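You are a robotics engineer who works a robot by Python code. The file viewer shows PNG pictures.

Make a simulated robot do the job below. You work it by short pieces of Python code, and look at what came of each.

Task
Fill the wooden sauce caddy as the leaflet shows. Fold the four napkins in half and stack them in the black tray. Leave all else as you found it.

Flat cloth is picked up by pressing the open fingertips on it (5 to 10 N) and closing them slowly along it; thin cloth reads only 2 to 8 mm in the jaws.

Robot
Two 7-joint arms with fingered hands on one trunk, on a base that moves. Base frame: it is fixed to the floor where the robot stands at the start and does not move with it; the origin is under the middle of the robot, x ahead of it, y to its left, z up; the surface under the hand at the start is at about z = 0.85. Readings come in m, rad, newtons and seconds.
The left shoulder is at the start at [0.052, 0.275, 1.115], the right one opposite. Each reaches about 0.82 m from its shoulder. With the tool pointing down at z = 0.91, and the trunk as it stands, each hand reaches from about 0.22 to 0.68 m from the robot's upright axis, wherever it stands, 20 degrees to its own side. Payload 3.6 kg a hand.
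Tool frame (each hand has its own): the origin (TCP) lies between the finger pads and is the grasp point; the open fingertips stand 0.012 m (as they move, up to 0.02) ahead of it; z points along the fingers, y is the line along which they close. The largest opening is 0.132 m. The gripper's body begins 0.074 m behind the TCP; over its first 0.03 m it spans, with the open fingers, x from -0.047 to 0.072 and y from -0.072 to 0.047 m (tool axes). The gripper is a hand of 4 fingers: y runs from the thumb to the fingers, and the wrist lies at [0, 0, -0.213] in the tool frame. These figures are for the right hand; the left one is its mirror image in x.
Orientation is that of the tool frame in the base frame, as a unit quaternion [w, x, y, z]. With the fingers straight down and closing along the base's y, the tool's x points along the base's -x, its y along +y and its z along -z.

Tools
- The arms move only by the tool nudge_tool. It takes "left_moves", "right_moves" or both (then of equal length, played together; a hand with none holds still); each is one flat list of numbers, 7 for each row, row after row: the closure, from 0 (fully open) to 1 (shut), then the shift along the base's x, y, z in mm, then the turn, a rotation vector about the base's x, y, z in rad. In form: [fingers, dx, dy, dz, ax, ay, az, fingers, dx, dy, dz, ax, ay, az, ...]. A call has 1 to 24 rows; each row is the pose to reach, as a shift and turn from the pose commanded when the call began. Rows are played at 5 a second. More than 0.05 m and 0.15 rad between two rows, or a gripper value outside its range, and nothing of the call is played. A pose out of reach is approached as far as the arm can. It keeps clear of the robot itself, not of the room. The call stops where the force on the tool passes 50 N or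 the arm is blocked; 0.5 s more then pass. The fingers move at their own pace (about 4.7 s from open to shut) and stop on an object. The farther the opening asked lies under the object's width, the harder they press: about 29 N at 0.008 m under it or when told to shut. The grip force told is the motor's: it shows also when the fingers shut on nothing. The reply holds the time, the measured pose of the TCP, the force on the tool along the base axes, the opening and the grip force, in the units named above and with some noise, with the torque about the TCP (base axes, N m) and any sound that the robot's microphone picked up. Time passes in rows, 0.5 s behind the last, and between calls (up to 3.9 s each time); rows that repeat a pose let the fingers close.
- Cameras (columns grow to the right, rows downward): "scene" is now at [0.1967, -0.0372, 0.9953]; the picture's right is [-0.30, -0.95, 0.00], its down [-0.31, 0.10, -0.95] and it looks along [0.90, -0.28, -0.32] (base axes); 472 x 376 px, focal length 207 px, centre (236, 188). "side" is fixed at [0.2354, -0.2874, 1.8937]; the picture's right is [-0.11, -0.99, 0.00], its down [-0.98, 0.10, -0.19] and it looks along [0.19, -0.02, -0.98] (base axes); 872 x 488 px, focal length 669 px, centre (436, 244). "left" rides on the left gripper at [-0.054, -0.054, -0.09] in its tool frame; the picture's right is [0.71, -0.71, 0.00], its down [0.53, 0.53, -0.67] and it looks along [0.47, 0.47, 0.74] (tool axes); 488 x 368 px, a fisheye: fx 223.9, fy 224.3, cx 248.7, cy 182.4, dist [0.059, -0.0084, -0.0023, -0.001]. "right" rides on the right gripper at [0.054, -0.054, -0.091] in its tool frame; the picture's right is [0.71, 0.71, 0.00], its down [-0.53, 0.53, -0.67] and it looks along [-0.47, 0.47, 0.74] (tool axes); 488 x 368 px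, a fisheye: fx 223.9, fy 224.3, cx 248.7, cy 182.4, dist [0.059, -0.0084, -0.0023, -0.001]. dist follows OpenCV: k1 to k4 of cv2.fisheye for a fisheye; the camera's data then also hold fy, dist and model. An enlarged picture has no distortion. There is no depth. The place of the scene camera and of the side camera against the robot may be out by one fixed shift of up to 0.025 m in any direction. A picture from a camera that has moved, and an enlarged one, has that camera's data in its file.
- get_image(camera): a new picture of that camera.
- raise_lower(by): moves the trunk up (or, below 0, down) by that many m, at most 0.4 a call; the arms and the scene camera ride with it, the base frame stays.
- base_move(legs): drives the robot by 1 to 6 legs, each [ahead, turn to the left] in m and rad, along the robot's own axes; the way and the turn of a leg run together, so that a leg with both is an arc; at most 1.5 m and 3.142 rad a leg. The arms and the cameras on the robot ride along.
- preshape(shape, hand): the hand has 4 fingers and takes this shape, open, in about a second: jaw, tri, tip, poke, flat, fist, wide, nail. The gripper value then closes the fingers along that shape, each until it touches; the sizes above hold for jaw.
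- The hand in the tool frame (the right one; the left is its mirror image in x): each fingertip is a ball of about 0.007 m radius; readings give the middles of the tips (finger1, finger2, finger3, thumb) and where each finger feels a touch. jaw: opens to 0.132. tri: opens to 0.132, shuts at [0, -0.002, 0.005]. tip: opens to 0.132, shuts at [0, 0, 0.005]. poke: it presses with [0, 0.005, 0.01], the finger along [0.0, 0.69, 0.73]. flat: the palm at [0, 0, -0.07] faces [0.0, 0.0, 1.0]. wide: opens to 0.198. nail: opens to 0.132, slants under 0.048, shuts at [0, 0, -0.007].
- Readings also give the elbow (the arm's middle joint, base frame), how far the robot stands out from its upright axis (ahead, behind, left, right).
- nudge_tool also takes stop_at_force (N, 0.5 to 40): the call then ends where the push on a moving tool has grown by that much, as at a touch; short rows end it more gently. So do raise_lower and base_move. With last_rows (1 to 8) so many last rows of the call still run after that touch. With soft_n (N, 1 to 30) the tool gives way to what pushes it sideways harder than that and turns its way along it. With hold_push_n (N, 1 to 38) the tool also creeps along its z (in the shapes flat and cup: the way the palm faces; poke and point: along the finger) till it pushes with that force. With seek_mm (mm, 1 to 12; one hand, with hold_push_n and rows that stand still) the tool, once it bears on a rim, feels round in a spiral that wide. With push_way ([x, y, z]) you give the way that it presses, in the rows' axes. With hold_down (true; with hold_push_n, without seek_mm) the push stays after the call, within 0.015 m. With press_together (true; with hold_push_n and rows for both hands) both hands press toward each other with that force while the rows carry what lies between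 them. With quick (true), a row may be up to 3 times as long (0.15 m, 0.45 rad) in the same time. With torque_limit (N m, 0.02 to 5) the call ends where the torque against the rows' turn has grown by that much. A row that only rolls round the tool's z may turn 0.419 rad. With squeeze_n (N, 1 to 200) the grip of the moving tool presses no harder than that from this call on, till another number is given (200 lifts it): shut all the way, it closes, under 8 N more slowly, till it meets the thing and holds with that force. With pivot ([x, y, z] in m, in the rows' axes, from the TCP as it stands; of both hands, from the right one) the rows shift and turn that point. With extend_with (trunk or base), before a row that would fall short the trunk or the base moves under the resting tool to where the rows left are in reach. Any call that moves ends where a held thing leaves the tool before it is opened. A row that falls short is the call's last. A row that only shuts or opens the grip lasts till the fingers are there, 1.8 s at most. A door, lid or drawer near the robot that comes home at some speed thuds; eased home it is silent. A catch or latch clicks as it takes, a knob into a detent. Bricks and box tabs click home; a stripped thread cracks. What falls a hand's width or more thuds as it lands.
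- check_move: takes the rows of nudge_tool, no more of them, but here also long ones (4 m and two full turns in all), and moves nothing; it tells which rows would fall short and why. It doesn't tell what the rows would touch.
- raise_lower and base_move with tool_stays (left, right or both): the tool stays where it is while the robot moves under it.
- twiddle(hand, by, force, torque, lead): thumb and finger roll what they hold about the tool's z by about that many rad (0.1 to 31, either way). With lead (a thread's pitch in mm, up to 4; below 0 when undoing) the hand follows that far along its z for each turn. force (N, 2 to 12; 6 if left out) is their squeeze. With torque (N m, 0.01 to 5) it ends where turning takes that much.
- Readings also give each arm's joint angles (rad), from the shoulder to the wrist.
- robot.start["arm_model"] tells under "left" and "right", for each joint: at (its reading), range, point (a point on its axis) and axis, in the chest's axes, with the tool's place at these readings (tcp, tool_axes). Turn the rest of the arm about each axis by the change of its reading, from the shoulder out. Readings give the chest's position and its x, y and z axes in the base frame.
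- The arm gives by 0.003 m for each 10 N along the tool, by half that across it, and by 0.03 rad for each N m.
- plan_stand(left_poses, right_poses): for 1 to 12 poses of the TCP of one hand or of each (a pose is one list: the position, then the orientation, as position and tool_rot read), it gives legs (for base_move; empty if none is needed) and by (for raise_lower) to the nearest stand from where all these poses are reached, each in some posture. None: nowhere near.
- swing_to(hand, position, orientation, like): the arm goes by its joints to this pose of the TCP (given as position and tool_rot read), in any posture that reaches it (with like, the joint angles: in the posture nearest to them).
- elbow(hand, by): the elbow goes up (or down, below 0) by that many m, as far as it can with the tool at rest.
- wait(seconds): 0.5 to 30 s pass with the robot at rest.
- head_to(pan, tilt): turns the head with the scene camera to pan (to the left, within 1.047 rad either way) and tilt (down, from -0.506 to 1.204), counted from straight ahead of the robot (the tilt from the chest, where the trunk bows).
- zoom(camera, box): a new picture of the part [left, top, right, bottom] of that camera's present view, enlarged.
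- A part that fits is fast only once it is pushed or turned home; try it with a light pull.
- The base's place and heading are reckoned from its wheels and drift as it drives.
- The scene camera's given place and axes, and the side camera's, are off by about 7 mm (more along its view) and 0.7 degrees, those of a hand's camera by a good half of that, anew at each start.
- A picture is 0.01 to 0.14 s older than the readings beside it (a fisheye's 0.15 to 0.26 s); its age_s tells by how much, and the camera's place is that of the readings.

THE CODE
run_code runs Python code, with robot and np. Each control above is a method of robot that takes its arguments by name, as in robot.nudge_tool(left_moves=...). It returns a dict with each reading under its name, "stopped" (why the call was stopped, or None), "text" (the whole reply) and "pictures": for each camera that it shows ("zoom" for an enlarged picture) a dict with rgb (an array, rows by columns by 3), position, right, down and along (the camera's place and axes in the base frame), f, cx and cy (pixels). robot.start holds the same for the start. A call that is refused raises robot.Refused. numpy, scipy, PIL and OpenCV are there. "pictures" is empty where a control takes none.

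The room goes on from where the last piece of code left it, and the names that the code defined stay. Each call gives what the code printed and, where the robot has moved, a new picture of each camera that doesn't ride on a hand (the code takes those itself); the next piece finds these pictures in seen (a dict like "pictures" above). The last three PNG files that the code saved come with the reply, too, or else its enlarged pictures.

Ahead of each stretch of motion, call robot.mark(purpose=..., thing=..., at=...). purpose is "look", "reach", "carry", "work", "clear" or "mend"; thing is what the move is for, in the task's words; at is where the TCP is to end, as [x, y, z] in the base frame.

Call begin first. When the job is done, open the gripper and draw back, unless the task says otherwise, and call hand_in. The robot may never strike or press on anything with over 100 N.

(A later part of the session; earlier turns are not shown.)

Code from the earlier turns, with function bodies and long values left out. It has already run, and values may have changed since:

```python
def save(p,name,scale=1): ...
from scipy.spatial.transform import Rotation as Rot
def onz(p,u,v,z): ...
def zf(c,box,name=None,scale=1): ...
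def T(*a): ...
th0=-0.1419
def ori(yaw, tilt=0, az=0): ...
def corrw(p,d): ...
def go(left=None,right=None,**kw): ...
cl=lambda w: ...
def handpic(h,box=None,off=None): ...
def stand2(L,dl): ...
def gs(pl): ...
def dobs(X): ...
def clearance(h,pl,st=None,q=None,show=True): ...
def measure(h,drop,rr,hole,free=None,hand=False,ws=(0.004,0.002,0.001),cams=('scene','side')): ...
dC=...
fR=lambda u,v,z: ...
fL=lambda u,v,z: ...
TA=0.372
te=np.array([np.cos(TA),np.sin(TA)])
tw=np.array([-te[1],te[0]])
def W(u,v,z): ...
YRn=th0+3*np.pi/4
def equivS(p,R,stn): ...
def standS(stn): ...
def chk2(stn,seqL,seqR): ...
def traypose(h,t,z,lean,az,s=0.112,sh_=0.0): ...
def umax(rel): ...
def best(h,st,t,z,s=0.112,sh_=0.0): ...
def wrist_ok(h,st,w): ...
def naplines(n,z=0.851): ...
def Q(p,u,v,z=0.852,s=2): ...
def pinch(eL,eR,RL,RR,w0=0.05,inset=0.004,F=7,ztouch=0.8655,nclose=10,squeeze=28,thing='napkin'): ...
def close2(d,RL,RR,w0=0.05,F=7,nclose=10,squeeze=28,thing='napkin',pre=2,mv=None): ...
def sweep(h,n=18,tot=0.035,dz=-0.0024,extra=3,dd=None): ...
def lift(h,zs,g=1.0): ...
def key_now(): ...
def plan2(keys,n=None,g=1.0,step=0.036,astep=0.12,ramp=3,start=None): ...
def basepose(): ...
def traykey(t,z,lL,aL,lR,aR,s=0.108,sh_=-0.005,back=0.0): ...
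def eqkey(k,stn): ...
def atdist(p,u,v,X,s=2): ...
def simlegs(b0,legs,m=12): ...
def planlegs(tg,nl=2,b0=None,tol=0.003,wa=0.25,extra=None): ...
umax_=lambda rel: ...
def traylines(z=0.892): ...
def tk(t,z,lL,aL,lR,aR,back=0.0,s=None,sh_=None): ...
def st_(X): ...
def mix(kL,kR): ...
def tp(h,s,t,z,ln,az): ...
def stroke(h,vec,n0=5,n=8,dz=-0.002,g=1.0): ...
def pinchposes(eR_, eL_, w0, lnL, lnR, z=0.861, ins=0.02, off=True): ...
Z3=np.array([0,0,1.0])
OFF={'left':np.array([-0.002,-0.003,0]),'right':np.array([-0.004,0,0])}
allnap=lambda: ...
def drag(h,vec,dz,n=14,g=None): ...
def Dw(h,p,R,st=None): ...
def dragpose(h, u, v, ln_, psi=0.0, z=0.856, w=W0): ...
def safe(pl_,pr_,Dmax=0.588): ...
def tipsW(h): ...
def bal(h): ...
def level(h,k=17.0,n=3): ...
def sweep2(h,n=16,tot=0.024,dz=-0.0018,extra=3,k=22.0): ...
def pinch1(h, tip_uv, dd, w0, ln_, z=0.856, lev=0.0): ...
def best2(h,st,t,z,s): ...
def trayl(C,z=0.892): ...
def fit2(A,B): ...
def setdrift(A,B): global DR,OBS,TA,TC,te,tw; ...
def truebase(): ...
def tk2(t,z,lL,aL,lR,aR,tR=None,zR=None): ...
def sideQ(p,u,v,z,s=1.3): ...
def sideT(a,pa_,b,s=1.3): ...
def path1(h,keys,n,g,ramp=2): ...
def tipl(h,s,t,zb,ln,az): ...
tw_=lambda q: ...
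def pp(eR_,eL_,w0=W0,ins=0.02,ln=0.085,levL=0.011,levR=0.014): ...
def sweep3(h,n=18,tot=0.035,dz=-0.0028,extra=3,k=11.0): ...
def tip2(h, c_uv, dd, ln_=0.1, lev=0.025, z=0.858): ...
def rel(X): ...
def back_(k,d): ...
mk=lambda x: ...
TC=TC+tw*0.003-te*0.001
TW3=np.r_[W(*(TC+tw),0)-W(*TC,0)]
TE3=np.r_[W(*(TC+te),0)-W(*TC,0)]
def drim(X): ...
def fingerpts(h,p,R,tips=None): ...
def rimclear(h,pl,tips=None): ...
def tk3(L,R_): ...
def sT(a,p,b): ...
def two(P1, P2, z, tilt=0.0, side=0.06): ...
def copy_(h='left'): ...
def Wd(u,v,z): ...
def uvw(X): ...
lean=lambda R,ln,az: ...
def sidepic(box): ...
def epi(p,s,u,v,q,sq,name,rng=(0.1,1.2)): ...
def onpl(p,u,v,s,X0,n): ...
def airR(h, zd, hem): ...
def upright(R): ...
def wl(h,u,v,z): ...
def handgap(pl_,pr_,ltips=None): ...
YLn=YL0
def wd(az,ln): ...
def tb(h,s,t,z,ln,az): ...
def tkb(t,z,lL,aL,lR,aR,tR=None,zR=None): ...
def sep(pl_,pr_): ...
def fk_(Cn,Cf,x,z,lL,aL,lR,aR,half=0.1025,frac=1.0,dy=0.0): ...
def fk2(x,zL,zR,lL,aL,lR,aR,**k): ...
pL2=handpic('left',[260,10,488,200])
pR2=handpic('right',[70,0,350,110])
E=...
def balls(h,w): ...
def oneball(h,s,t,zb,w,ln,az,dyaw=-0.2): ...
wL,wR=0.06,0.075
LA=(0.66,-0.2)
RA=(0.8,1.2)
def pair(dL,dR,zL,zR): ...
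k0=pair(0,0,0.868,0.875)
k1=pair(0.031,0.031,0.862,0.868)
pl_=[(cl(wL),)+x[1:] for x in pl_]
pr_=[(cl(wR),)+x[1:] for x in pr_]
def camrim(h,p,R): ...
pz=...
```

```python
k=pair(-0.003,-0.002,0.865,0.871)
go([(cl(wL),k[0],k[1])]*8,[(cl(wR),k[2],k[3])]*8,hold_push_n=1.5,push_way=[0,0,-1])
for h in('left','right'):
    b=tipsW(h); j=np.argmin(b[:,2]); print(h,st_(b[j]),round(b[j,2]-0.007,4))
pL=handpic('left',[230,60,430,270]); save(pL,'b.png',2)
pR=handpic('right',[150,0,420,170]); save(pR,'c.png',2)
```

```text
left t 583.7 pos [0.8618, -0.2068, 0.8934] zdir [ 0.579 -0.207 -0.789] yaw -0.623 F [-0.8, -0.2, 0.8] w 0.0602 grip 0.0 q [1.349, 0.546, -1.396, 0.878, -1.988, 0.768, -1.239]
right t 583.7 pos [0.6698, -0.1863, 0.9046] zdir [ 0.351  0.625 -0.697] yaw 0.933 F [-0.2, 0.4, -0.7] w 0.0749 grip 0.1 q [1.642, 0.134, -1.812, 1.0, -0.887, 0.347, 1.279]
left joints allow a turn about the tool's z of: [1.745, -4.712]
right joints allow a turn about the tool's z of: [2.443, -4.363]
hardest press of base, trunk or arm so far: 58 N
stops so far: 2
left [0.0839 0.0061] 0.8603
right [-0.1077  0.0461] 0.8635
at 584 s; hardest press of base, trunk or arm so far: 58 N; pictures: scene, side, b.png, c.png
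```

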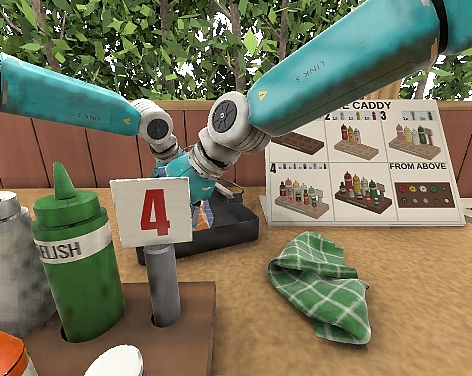

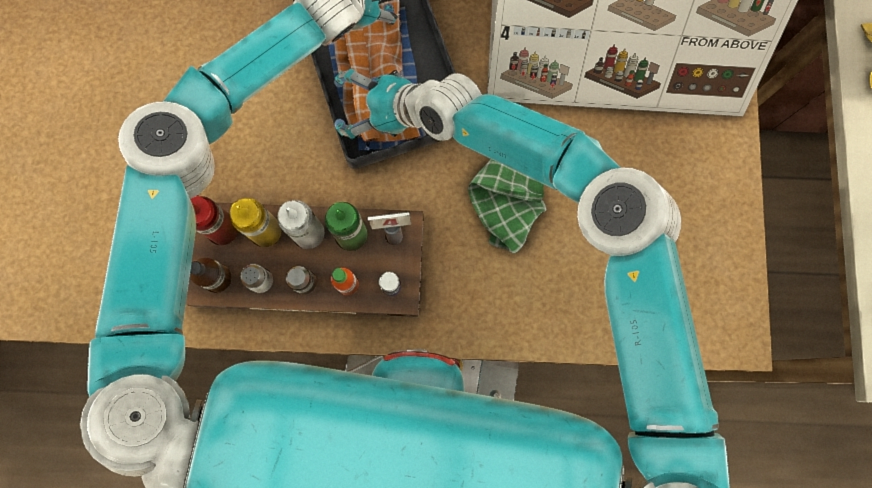

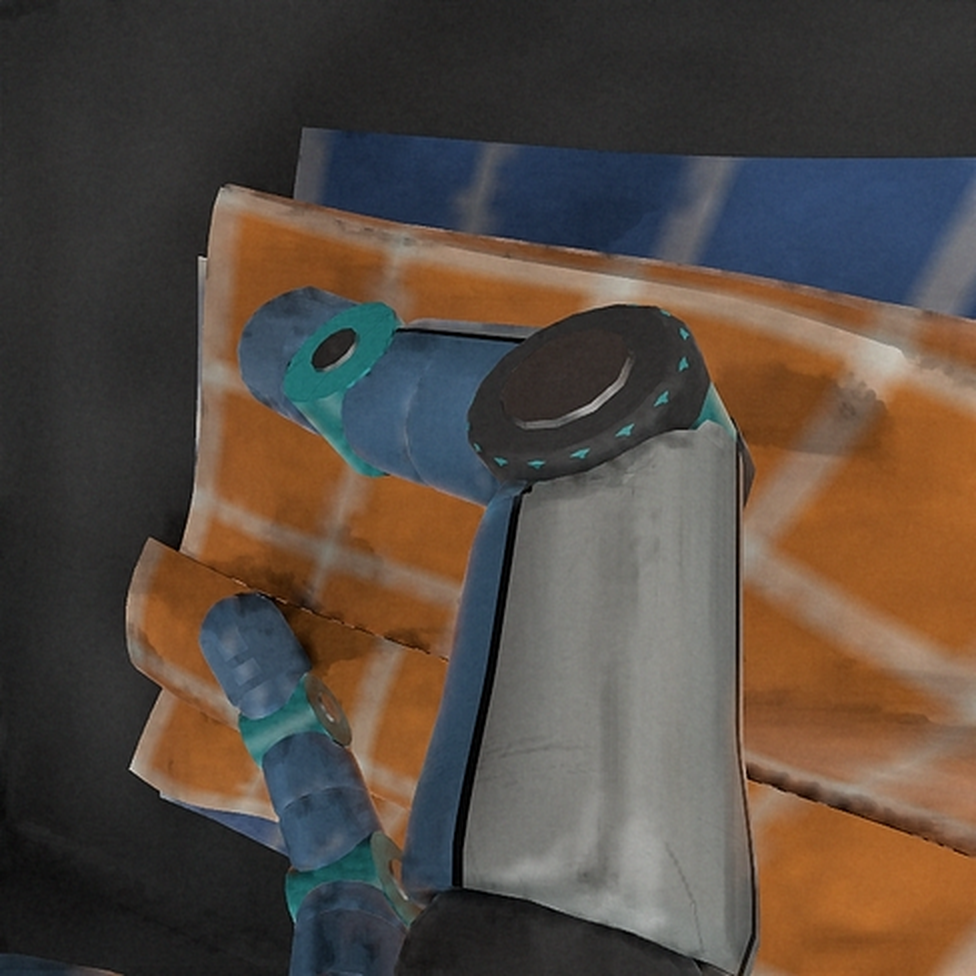

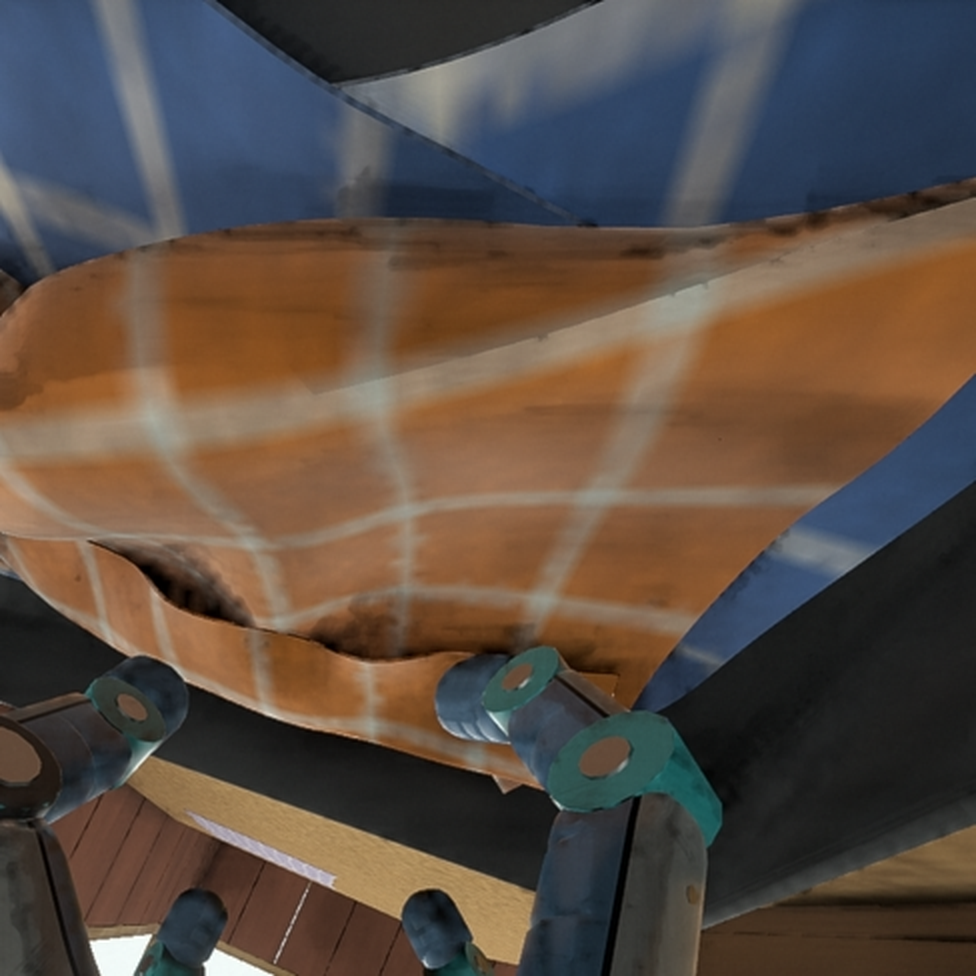

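```python
robot.mark(purpose='mend',thing='orange napkin (roll the hem open)',at=[float(x) for x in k1[0]])
vL=(TE3*0.26+TW3)*0.021; vR=(TE3*0.1+TW3)*0.021
go(drag('left',vL,-0.0004,n=7),drag('right',vR,-0.001,n=7))
pL=handpic('left',[230,60,430,270]); save(pL,'b.png',2)
pR=handpic('right',[150,0,420,170]); save(pR,'c.png',2)
pz=sidepic([270,0,490,180]); save(pz,'a.png',1.3)
```

```text
left t 585.6 pos [0.8616, -0.1854, 0.8932] zdir [ 0.579 -0.207 -0.789] yaw -0.623 F [-0.8, 0.1, 0.2] w 0.0602 grip 0.2 q [1.332, 0.611, -1.396, 0.944, -1.99, 0.761, -1.237]
right t 585.6 pos [0.6663, -0.1657, 0.9047] zdir [ 0.351  0.625 -0.697] yaw 0.933 F [-0.2, 0.0, -0.8] w 0.0749 grip 0.0 q [1.658, 0.077, -1.824, 0.958, -0.881, 0.344, 1.307]
left joints allow a turn about the tool's z of: [1.745, -4.712]
right joints allow a turn about the tool's z of: [1.92, -4.363]
hardest press of base, trunk or arm so far: 58 N
stops so far: 2
at 586 s; hardest press of base, trunk or arm so far: 58 N; pictures: scene, side, b.png, c.png, a.png
```

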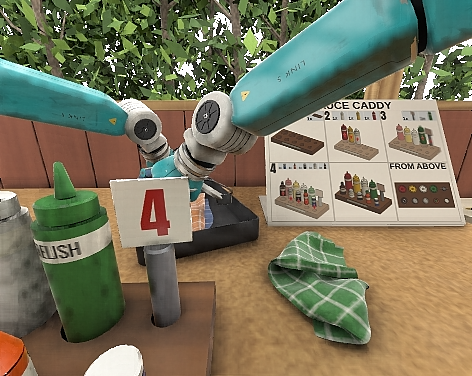

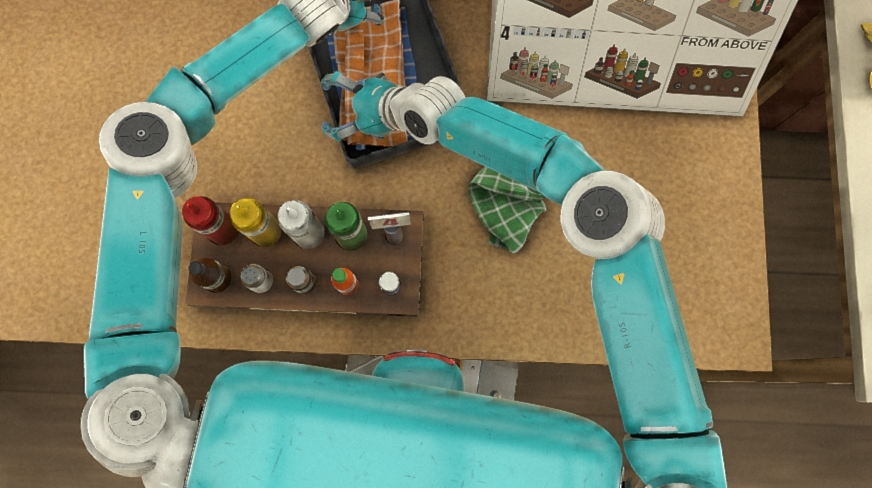

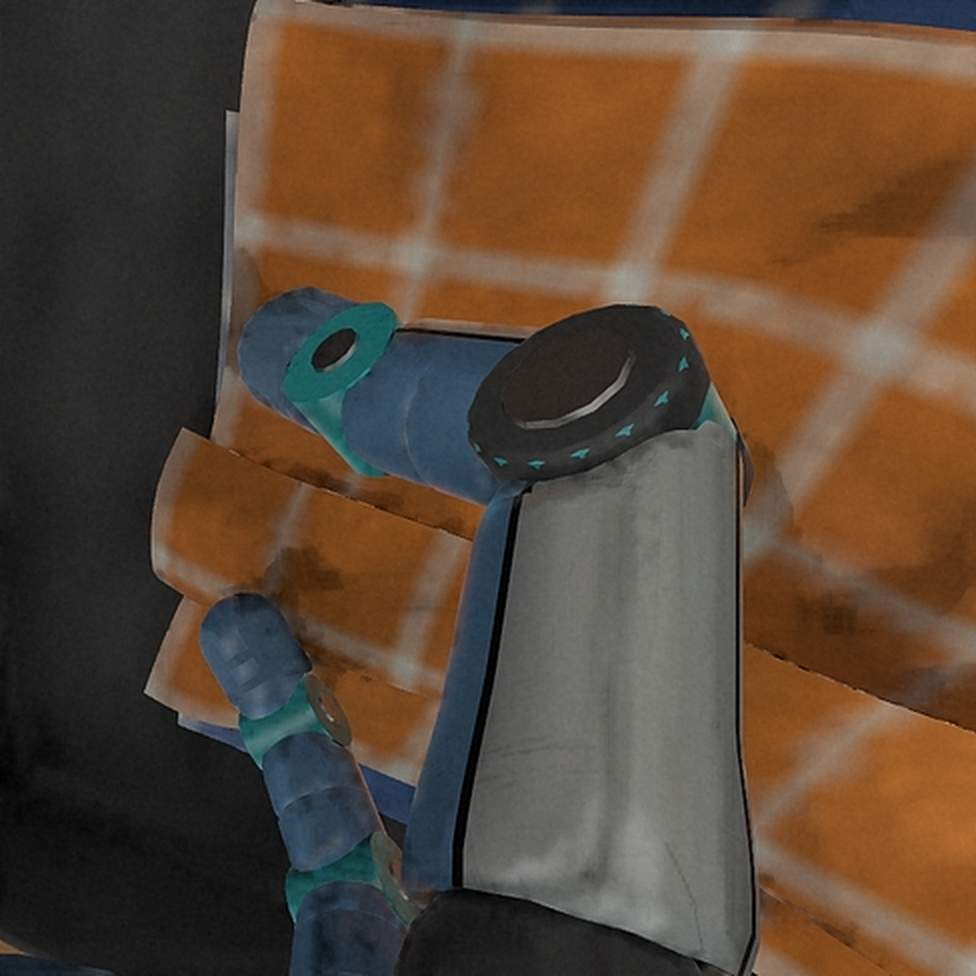

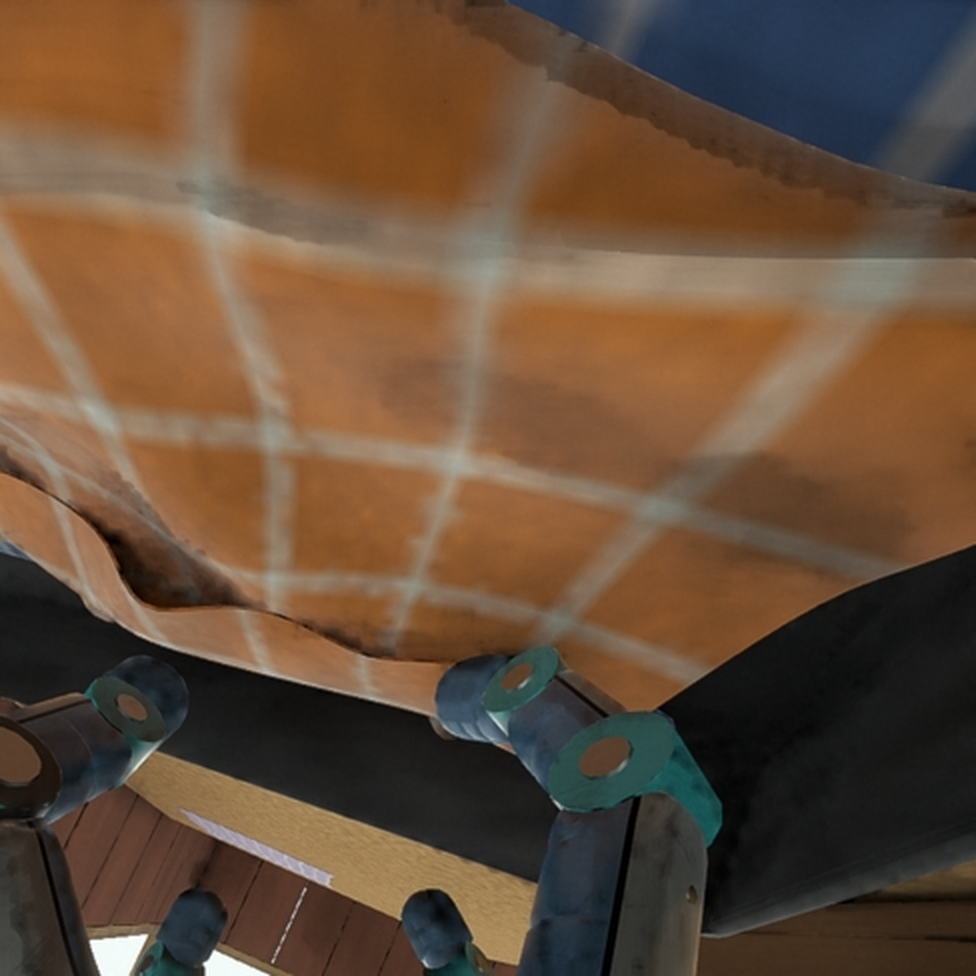

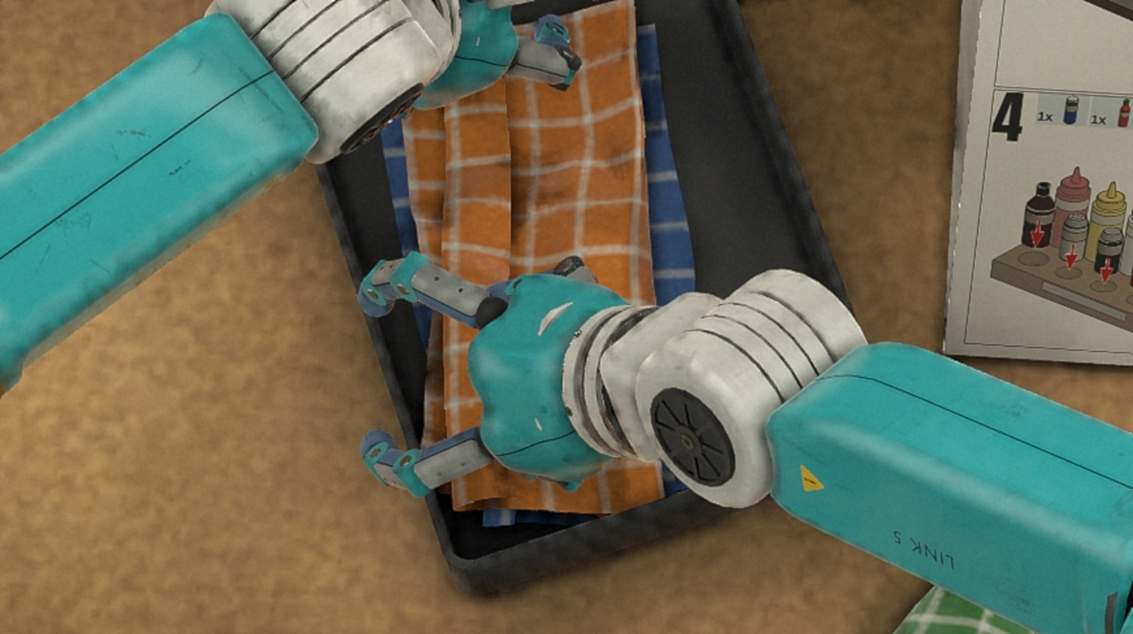

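```python
def kq(PL,PR,zL,zR,lL,aL,lR,aR,an=None):
    PL=np.array(PL); PR=np.array(PR); an=np.arctan2(*(PL-PR)[::-1]) if an is None else an; out=()
    for h,q,z,ln,az in(('left',PL,zL,lL,aL),('right',PR,zR,lR,aR)):
        c_=TC+te*q[0]+tw*q[1]; R=ori((YLn if h=='left' else YRn)+TA-np.pi/2+an,ln,th0+az)
        out+=(W(c_[0],c_[1],z)-OFF[h]-R.apply([0,0,0.007]),R)
    return out
a,Ra,b,Rb=key_now()
K=[(a+[0,0,0.025],Ra,b+[0,0,0.025],Rb),kq((0.06,-0.04),(-0.11,0.005),0.955,0.955,0.52,-0.25,0.22,0.9)]
pl_,pr_=plan2(K,step=0.022,g=cl(0.045))
print(len(pl_),handgap(pl_,pr_))
if safe(pl_,pr_):
    robot.mark(purpose='mend',thing='orange napkin (reach for its fold)',at=[float(x) for x in pl_[-1][1]])
    go(pl_,pr_)
    pL=handpic('left'); save(pL,'b.png',2)
    pR=handpic('right'); save(pR,'c.png',2)
    pz=sidepic([270,0,490,180]); save(pz,'a.png',1.3)
```

```text
10 [0.046 0.046 0.047 0.048 0.046 0.042 0.034 0.028 0.022 0.018]
left Dmax 0.563 q2min 0.55 clear [0.192 0.268 0.297 0.054] g 0.66 0.66
right Dmax 0.581 q2min 0.0 clear [0.079 0.104 0.163 0.076] g 0.66 0.66
every row is in reach
left t 588.4 pos [0.8287, -0.2361, 0.9614] zdir [ 0.458 -0.187 -0.869] yaw -0.714 F [-0.7, 0.1, 0.1] w 0.0458 grip 0.1 q [1.485, 0.559, -1.356, 0.948, -1.817, 1.026, -1.342]
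right t 588.4 pos [0.6572, -0.2475, 0.961] zdir [ 0.155  0.153 -0.976] yaw 0.812 F [-0.1, 0.1, -0.5] w 0.0451 grip 0.0 q [1.833, 0.037, -1.731, 0.742, -1.079, 1.122, 1.517]
left joints allow a turn about the tool's z of: [1.571, -4.538]
right joints allow a turn about the tool's z of: [0.0, -1.92]
hardest press of base, trunk or arm so far: 58 N
stops so far: 2
at 588 s; hardest press of base, trunk or arm so far: 58 N; pictures: scene, side, b.png, c.png, a.png
```

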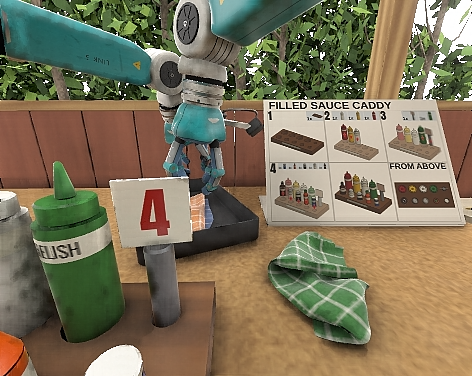

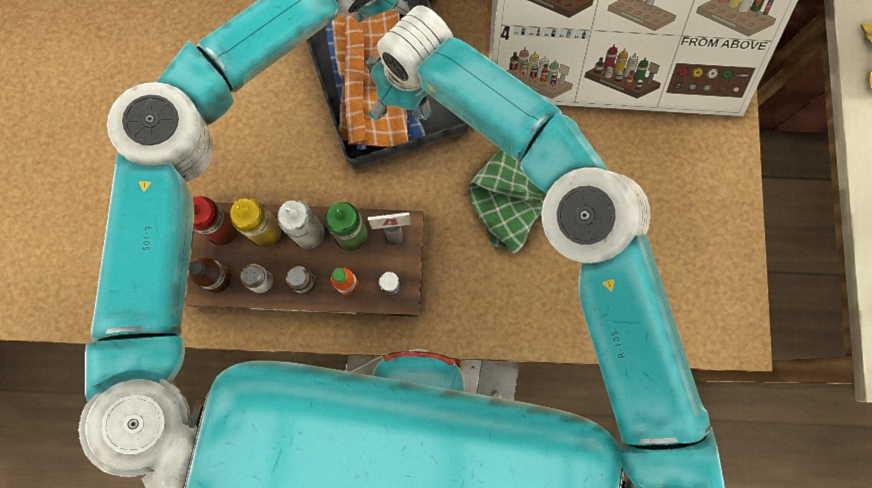

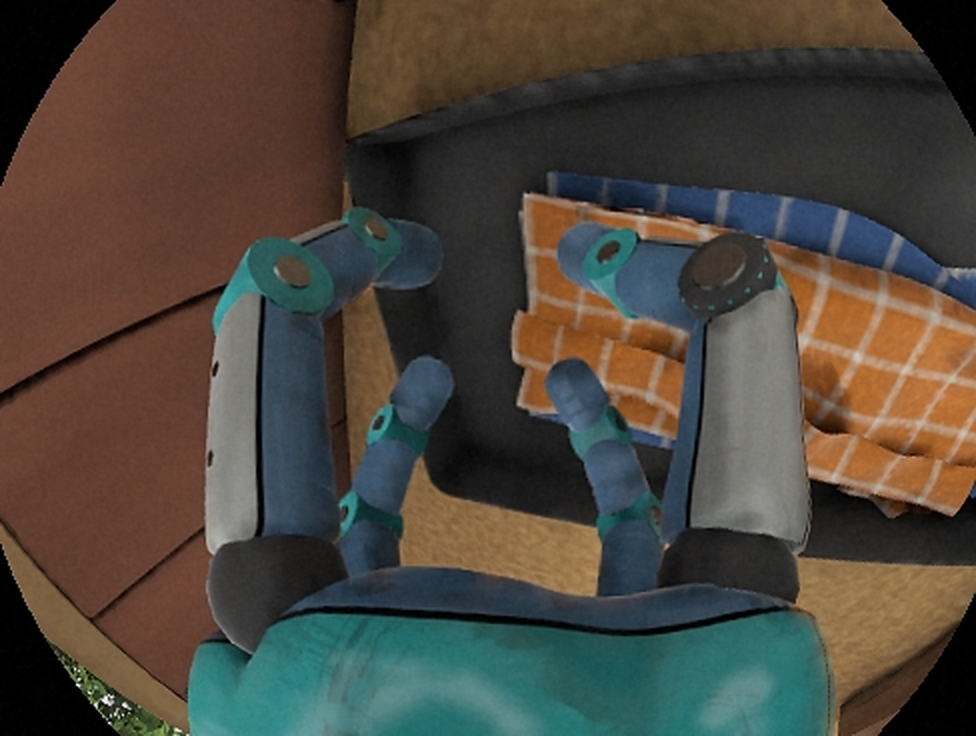

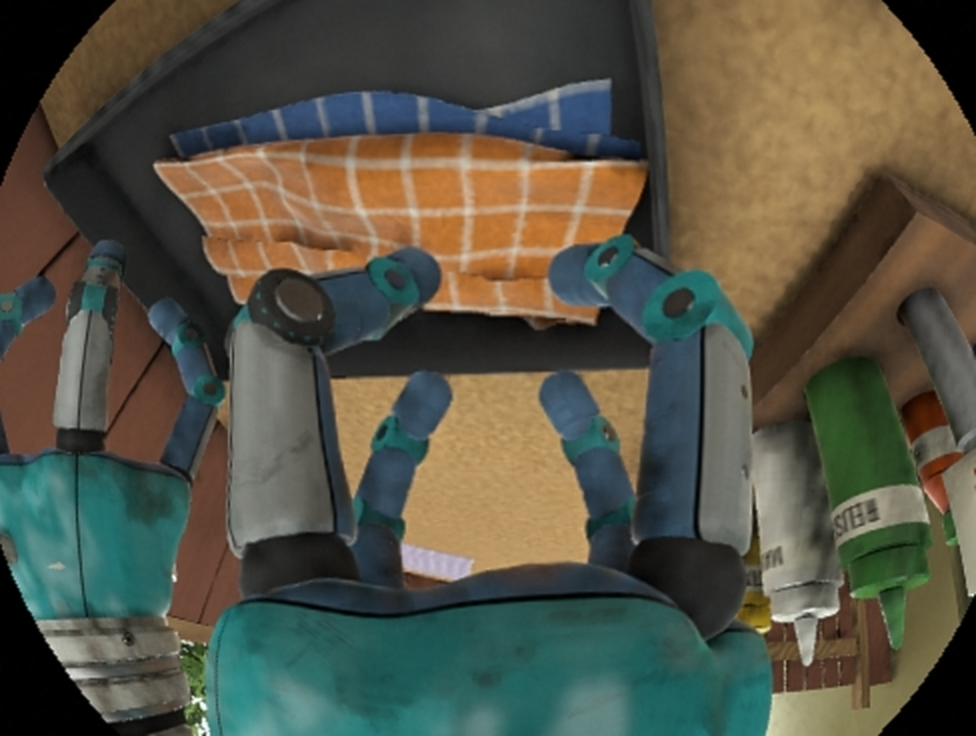

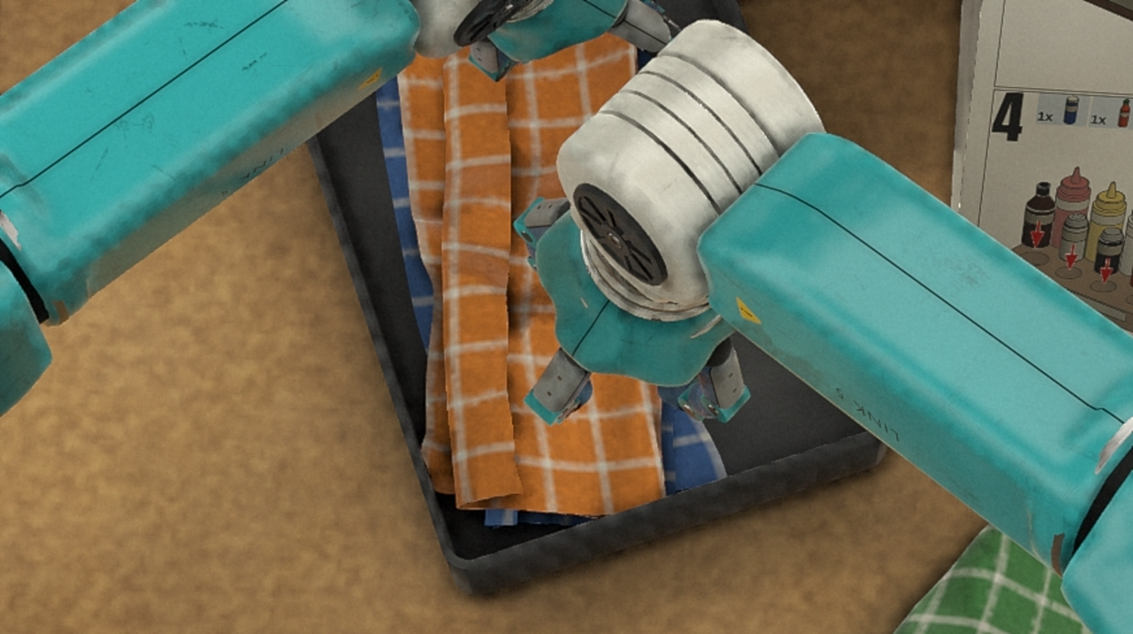

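```python
pL2=handpic('left',[240,50,488,230]); save(pL2,'a.png',2)
pR2=handpic('right',[70,20,350,180]); save(pR2,'b.png',2)
ps=corrw(zf('scene',[180,175,240,245]),dC); save(ps,'c.png',2)
```

```text
at 588 s; hardest press of base, trunk or arm so far: 58 N; pictures: a.png, b.png, c.png
```

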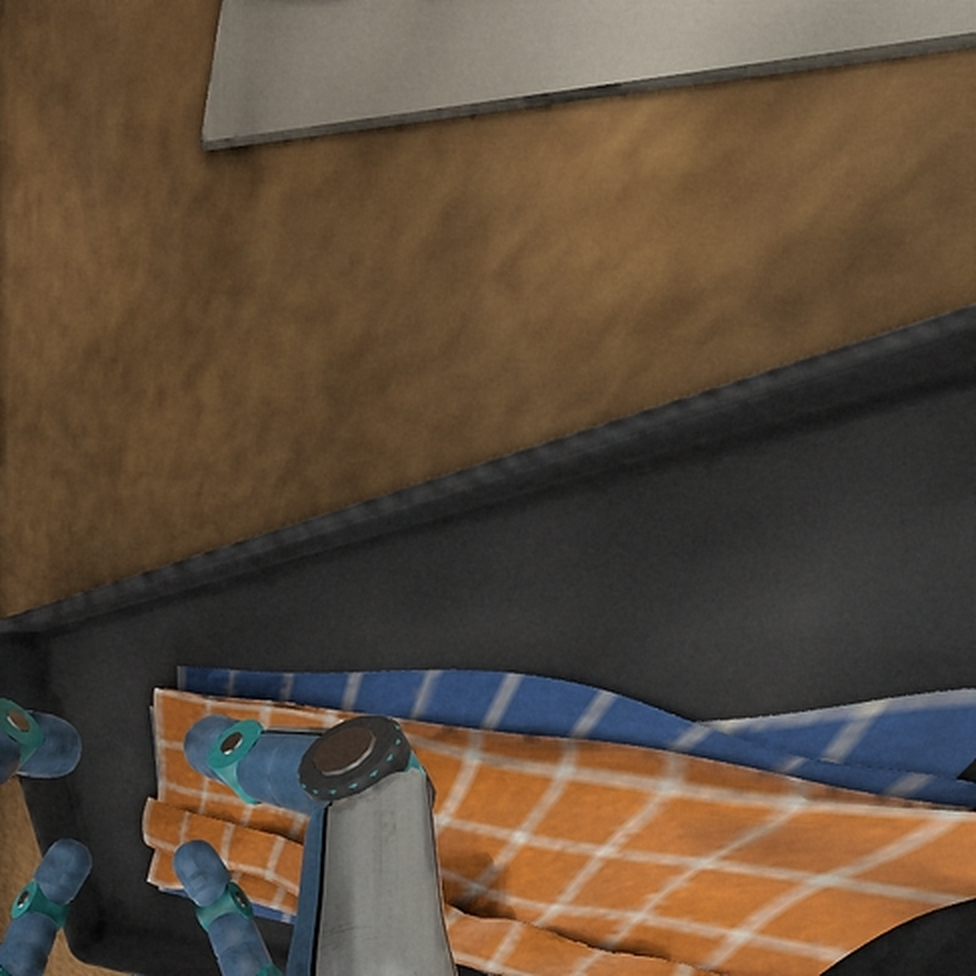

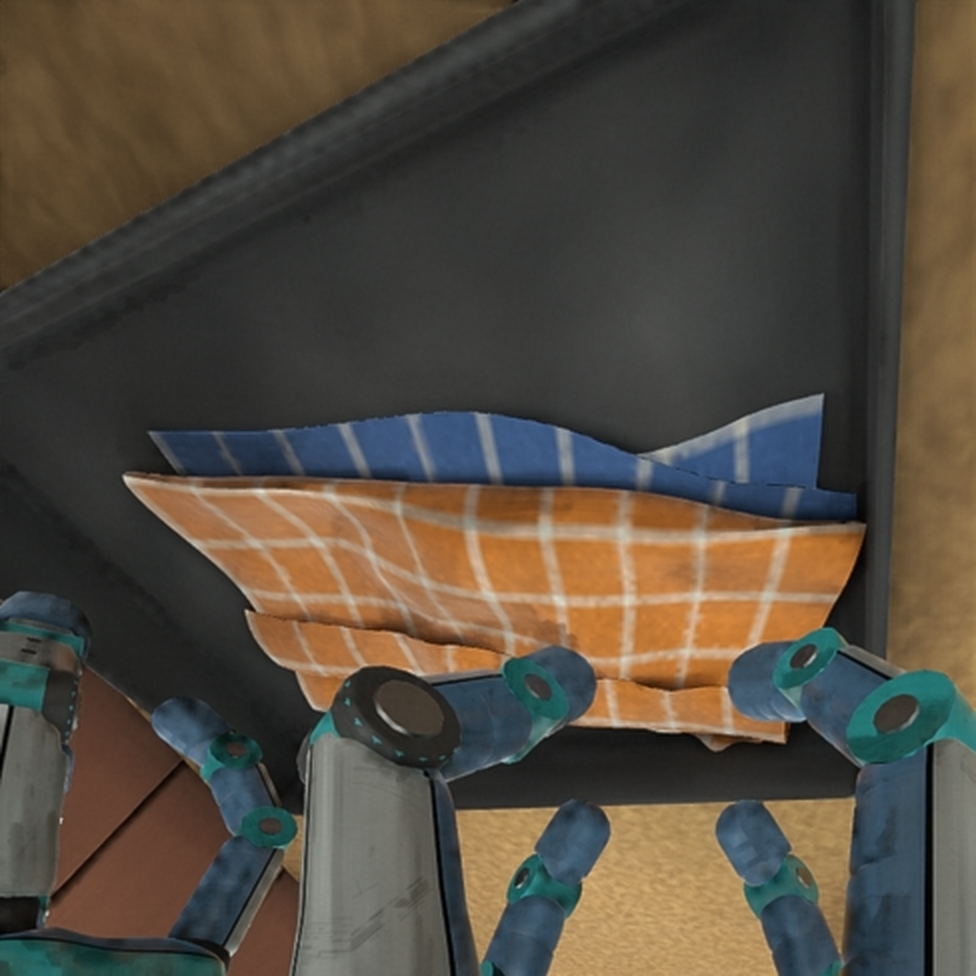

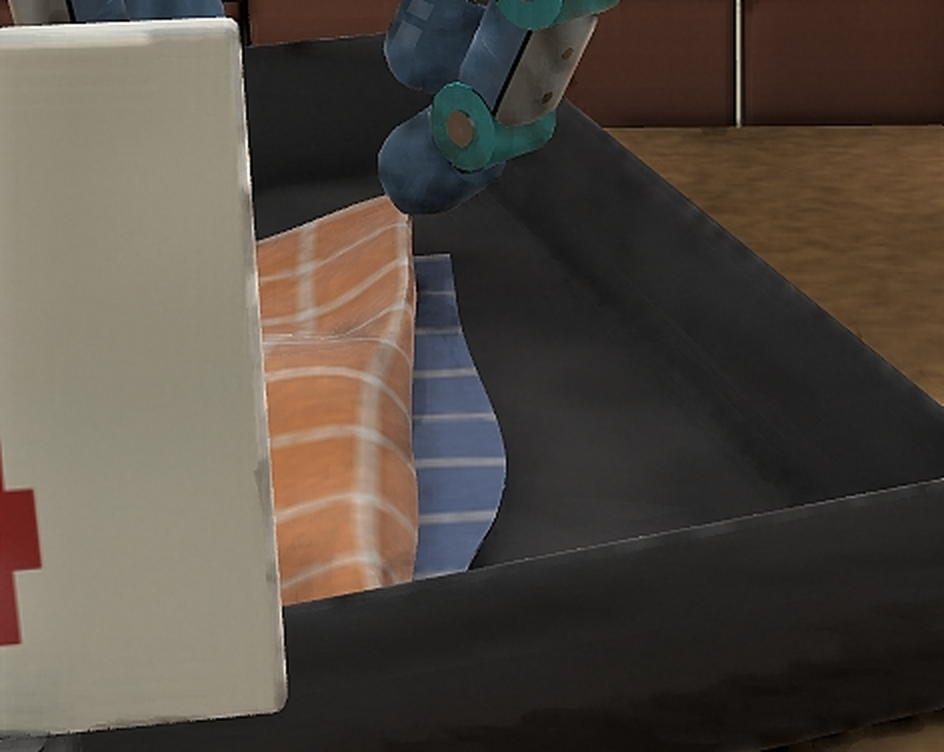

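```python
RP=[(784,533),(705,540),(626,533),(546,524),(472,516),(401,503),(330,494),(259,488)]
for a in [(375,578),(365,498),(367,432),(372,378),(383,342)]:
    res=[(T((ps,2,*a),(pR2,2,*b)),b) for b in RP]; res.sort(key=lambda r:r[0][1].sum())
    print(a,[(b,st_(X),X[2].round(4),e[0]) for (X,e),b in res[:2]])
for a,b in [((796,803),(705,540)),((796,803),(626,533)),((668,788),(626,533)),((668,788),(546,524)),((566,772),(546,524)),((566,772),(472,516)),((155,690),(124,477)),((179,667),(149,432))]:
    X,e=T((pL2,2,*a),(pR2,2,*b)); print(a,b,st_(X),X[2].round(4),e)
X,e=T((ps,2,451,255),(pR2,2,149,432),(pL2,2,179,667)); print('blue corner',st_(X),X[2],e)
X,e=T((ps,2,400,195),(pR2,2,124,477),(pL2,2,155,690)); print('fold far end',st_(X),X[2],e)
print([st_(onz(pz,c[0]/1.3,c[1]/1.3,0.868)) for c in[(665,497),(660,385),(637,45),(520,497),(457,510)]])
```

```text
(375, 578) [((705, 540), array([-0.111 , -0.0039]), np.float64(0.8659), np.float64(0.9)), ((626, 533), array([-0.0829, -0.0079]), np.float64(0.8523), np.float64(1.4))]
(365, 498) [((546, 524), array([-0.055, -0.015]), np.float64(0.8538), np.float64(0.9)), ((472, 516), array([-0.0211, -0.0205]), np.float64(0.8385), np.float64(1.3))]
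(367, 432) [((401, 503), array([ 0.0049, -0.0294]), np.float64(0.8405), np.float64(0.9)), ((330, 494), array([ 0.046 , -0.0366]), np.float64(0.823), np.float64(1.2))]
(372, 378) [((259, 488), array([ 0.0759, -0.0456]), np.float64(0.8241), np.float64(0.9)), ((330, 494), array([ 0.0318, -0.038 ]), np.float64(0.8413), np.float64(1.8))]
(383, 342) [((259, 488), array([ 0.0618, -0.047 ]), np.float64(0.8386), np.float64(0.5)), ((330, 494), array([ 0.0213, -0.0397]), np.float64(0.8538), np.float64(2.9))]
(796, 803) (705, 540) [-0.1119 -0.0058] 0.8681 [0.1 0.1]
(796, 803) (626, 533) [-0.0961 -0.0189] 0.8921 [3.6 3.6]
(668, 788) (626, 533) [-0.087  -0.0114] 0.8661 [0.7 0.7]
(668, 788) (546, 524) [-0.0741 -0.0246] 0.8915 [4.6 4.6]
(566, 772) (546, 524) [-0.0621 -0.0192] 0.8668 [1.4 1.4]
(566, 772) (472, 516) [-0.0533 -0.0306] 0.8911 [5. 5.]
(155, 690) (124, 477) [ 0.0889 -0.0661] 0.8601 [0.2 0.2]
(179, 667) (149, 432) [ 0.0805 -0.074 ] 0.8456 [0.3 0.3]
blue corner [ 0.0781 -0.0728] 0.8511619721039004 [3.7 3.  1.6]
fold far end [ 0.0868 -0.0641] 0.8656530942648882 [5.8 3.8 2.5]
[array([-0.148 , -0.0003]), array([-0.0967, -0.015 ]), array([ 0.0665, -0.0579]), array([-0.127 ,  0.0612]), array([-0.1237,  0.0897])]
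at 588 s; hardest press of base, trunk or arm so far: 58 N; pictures: none, as the robot has not moved
```

```python
pL3=handpic('left',[380,170,488,280]); save(pL3,'a.png',2)
pR3=handpic('right',[95,100,205,160]); save(pR3,'b.png',2)
pz=sidepic([310,10,430,160]); save(pz,'c.png',1.3)
```

```text
at 588 s; hardest press of base, trunk or arm so far: 58 N; pictures: a.png, b.png, c.png
```

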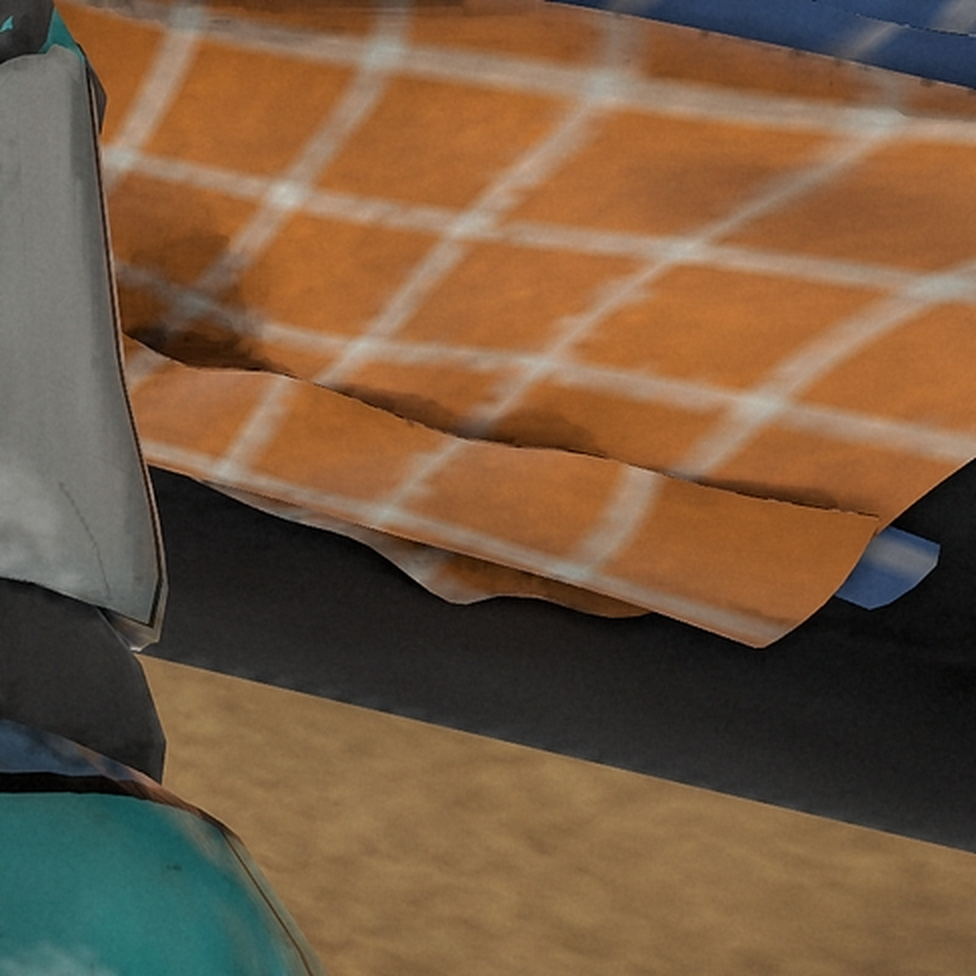

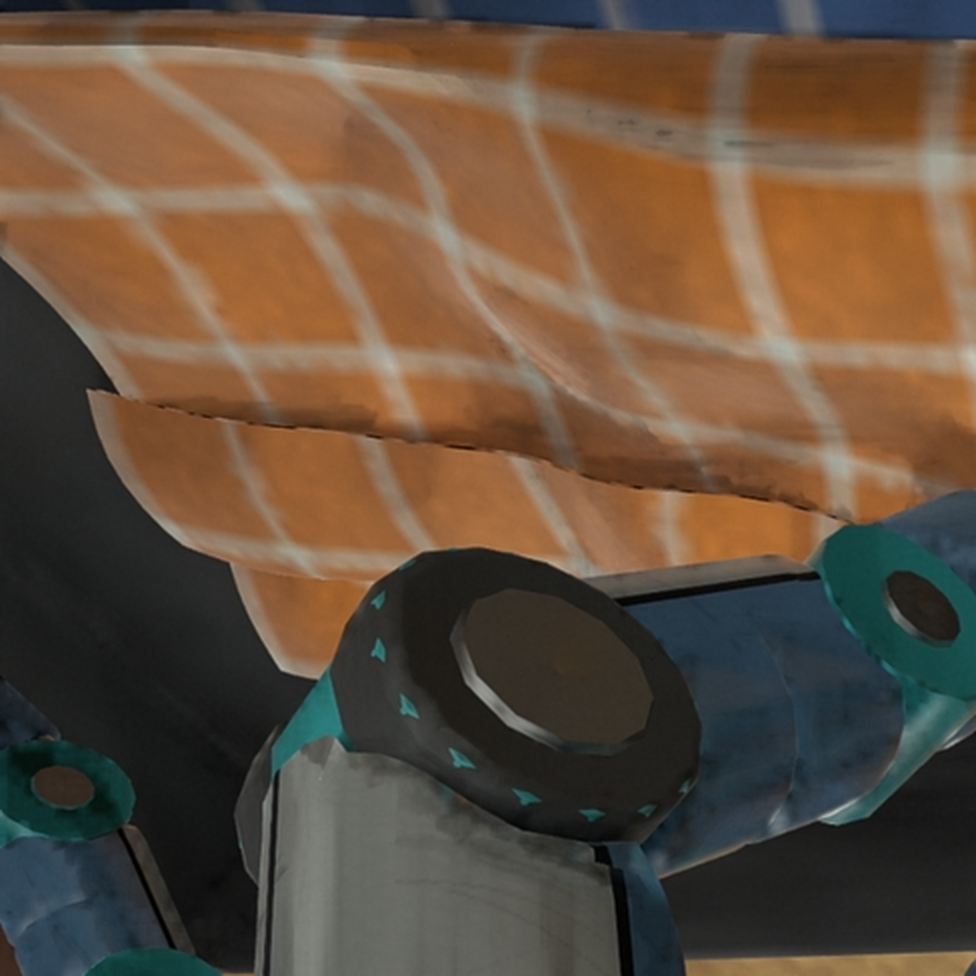

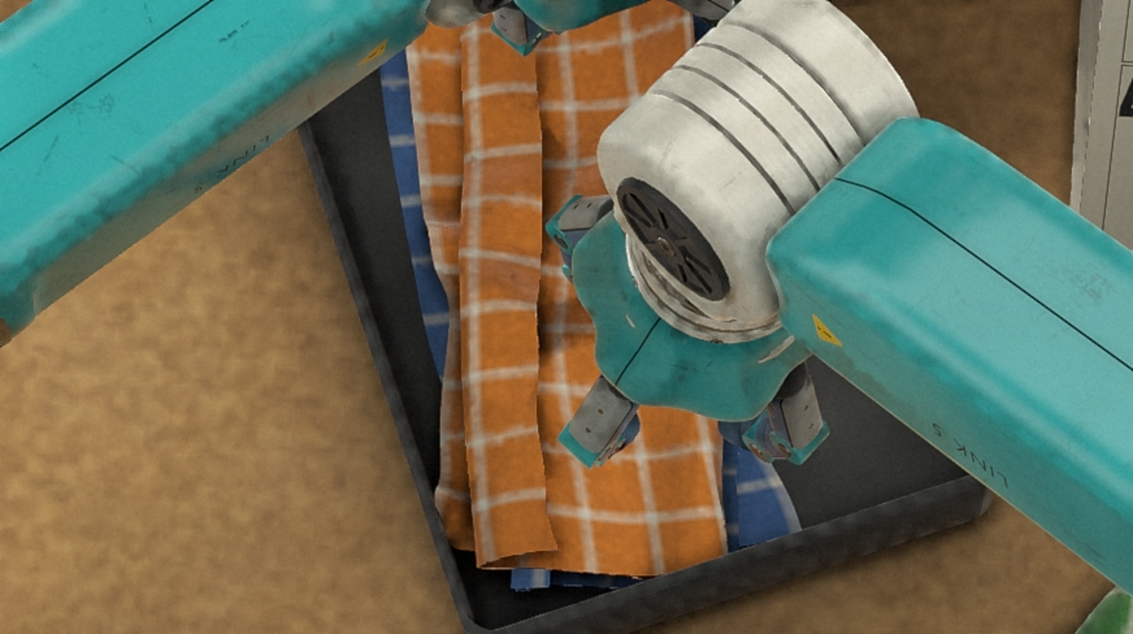

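```python
for nm,a,b in [('corner',(878,517),(557,550)),('e9',(645,467),(545,492)),('e8',(457,437),(540,432)),('e7',(288,377),(538,372)),('e6',(168,362),(538,305)),
               ('c9',(575,572),(478,503)),('c8',(385,515),(474,443)),('c7',(225,470),(472,377)),('top9',(755,405),(585,517)),('top7',(357,350),(566,392))]:
    X,e=T((pL3,2,*a),(pz,1.3,*b)); print(nm,st_(X),X[2].round(4),e)
for nm,a,b in [('e2',(375,440),(537,88)),('e3',(520,456),(541,150)),('e4',(668,490),(543,203)),('e5',(825,515),(541,258)),('top2',(388,360),(566,105)),('top3',(535,378),(569,165))]:
    X,e=T((pR3,2,*a),(pz,1.3,*b)); print(nm,st_(X),X[2].round(4),e)
```

```text
corner [-0.1278  0.0586] 0.8714 [0.9 0.9]
e9 [-0.1043  0.0556] 0.87 [1.3 1.3]
e8 [-0.0815  0.051 ] 0.8727 [0.3 0.3]
e7 [-0.0583  0.0437] 0.8709 [1.1 1.1]
e6 [-0.0379  0.0359] 0.8818 [1.3 1.3]
c9 [-0.1013  0.0802] 0.8709 [2. 2.]
c8 [-0.077   0.0748] 0.8689 [1.5 1.5]
c7 [-0.0523  0.0678] 0.8707 [1.4 1.4]
top9 [-0.1159  0.0447] 0.8642 [0.7 0.7]
top7 [-0.0676  0.0369] 0.8689 [0.1 0.1]
e2 [0.0655 0.0093] 0.8471 [2. 2.]
e3 [0.0388 0.0155] 0.8495 [1.4 1.4]
e4 [0.0132 0.0221] 0.8554 [2.3 2.3]
e5 [-0.0102  0.0299] 0.857 [3.2 3.2]
top2 [0.0586 0.0001] 0.8406 [1.8 1.8]
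top3 [0.0325 0.0066] 0.8433 [1.4 1.4]
at 588 s; hardest press of base, trunk or arm so far: 58 N; pictures: none, as the robot has not moved
```

```python
def pairpose(h,Sst,zS,d,an,ls,tilt):
    # the two balls on the -s side; the +t one (scoop) at Sst, its bottom at zS; d: their distance
    w=d*np.sqrt(2)-0.014; e=TE3*np.cos(an)+TW3*np.sin(an); nn=np.cross(Z3,e)
    R0=ori((YLn if h=='left' else YRn)+TA-np.pi/2+an); B0=R0.apply(balls(h,w)); k=np.argmax(B0@(nn-e)); ka=np.argmax(B0@(-nn-e))
    R=Rot.from_rotvec(e*tilt)*Rot.from_rotvec(-nn*ls)*R0; c_=TC+te*Sst[0]+tw*Sst[1]
    return cl(w),W(c_[0],c_[1],zS+0.007)-R.apply(balls(h,w)[k])-OFF[h],R
def showballs(h,x):
    g,p,R=x; Bs=p+OFF[h]+R.apply(balls(h,(1-g)*0.132)); print(h,[(*st_(b).round(3).tolist(),round(float(b[2])-0.007,4)) for b in Bs],round(Dw(h,p,R),3),camrim(h,p,R)[2])
nL=np.array([0.2,0.98]); EL=np.array([0.056,0.010]); ER=np.array([-0.085,0.0515])
xl=pairpose('left',EL-0.013*nL,0.872,0.03,-0.2,0.58,0.06); xr=pairpose('right',ER-[0,0.013],0.876,0.03,0.0,0.52,0.08)
showballs('left',xl); showballs('right',xr)
pl_,pr_=plan2([(xl[1]+[0,0,0.03],xl[2],xr[1]+[0,0,0.03],xr[2]),(xl[1],xl[2],xr[1],xr[2])],step=0.02,g=xl[0])
print(len(pl_),handgap(pl_,pr_),rimclear('right',pr_)); safe(pl_,pr_)
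```

```text
left [(0.072, -0.038, 0.8866), (0.078, -0.009, 0.8884), (0.053, -0.003, 0.872), (0.048, -0.032, 0.8702)] 0.575 0.052
right [(-0.085, 0.009, 0.8736), (-0.085, 0.038, 0.876), (-0.059, 0.037, 0.8909), (-0.059, 0.007, 0.8885)] 0.569 0.06
8 [ 0.015  0.009  0.003 -0.003 -0.006 -0.006 -0.006 -0.006] [0.054 0.054 0.056 0.059 0.05  0.041 0.036 0.034]
left Dmax 0.575 q2min 0.39 clear [0.178 0.258 0.294 0.064] g 0.78 0.78
right Dmax 0.579 q2min -0.03 clear [0.08  0.121 0.177 0.073] g 0.78 0.78
every row is in reach
at 588 s; hardest press of base, trunk or arm so far: 58 N; pictures: scene, side
```

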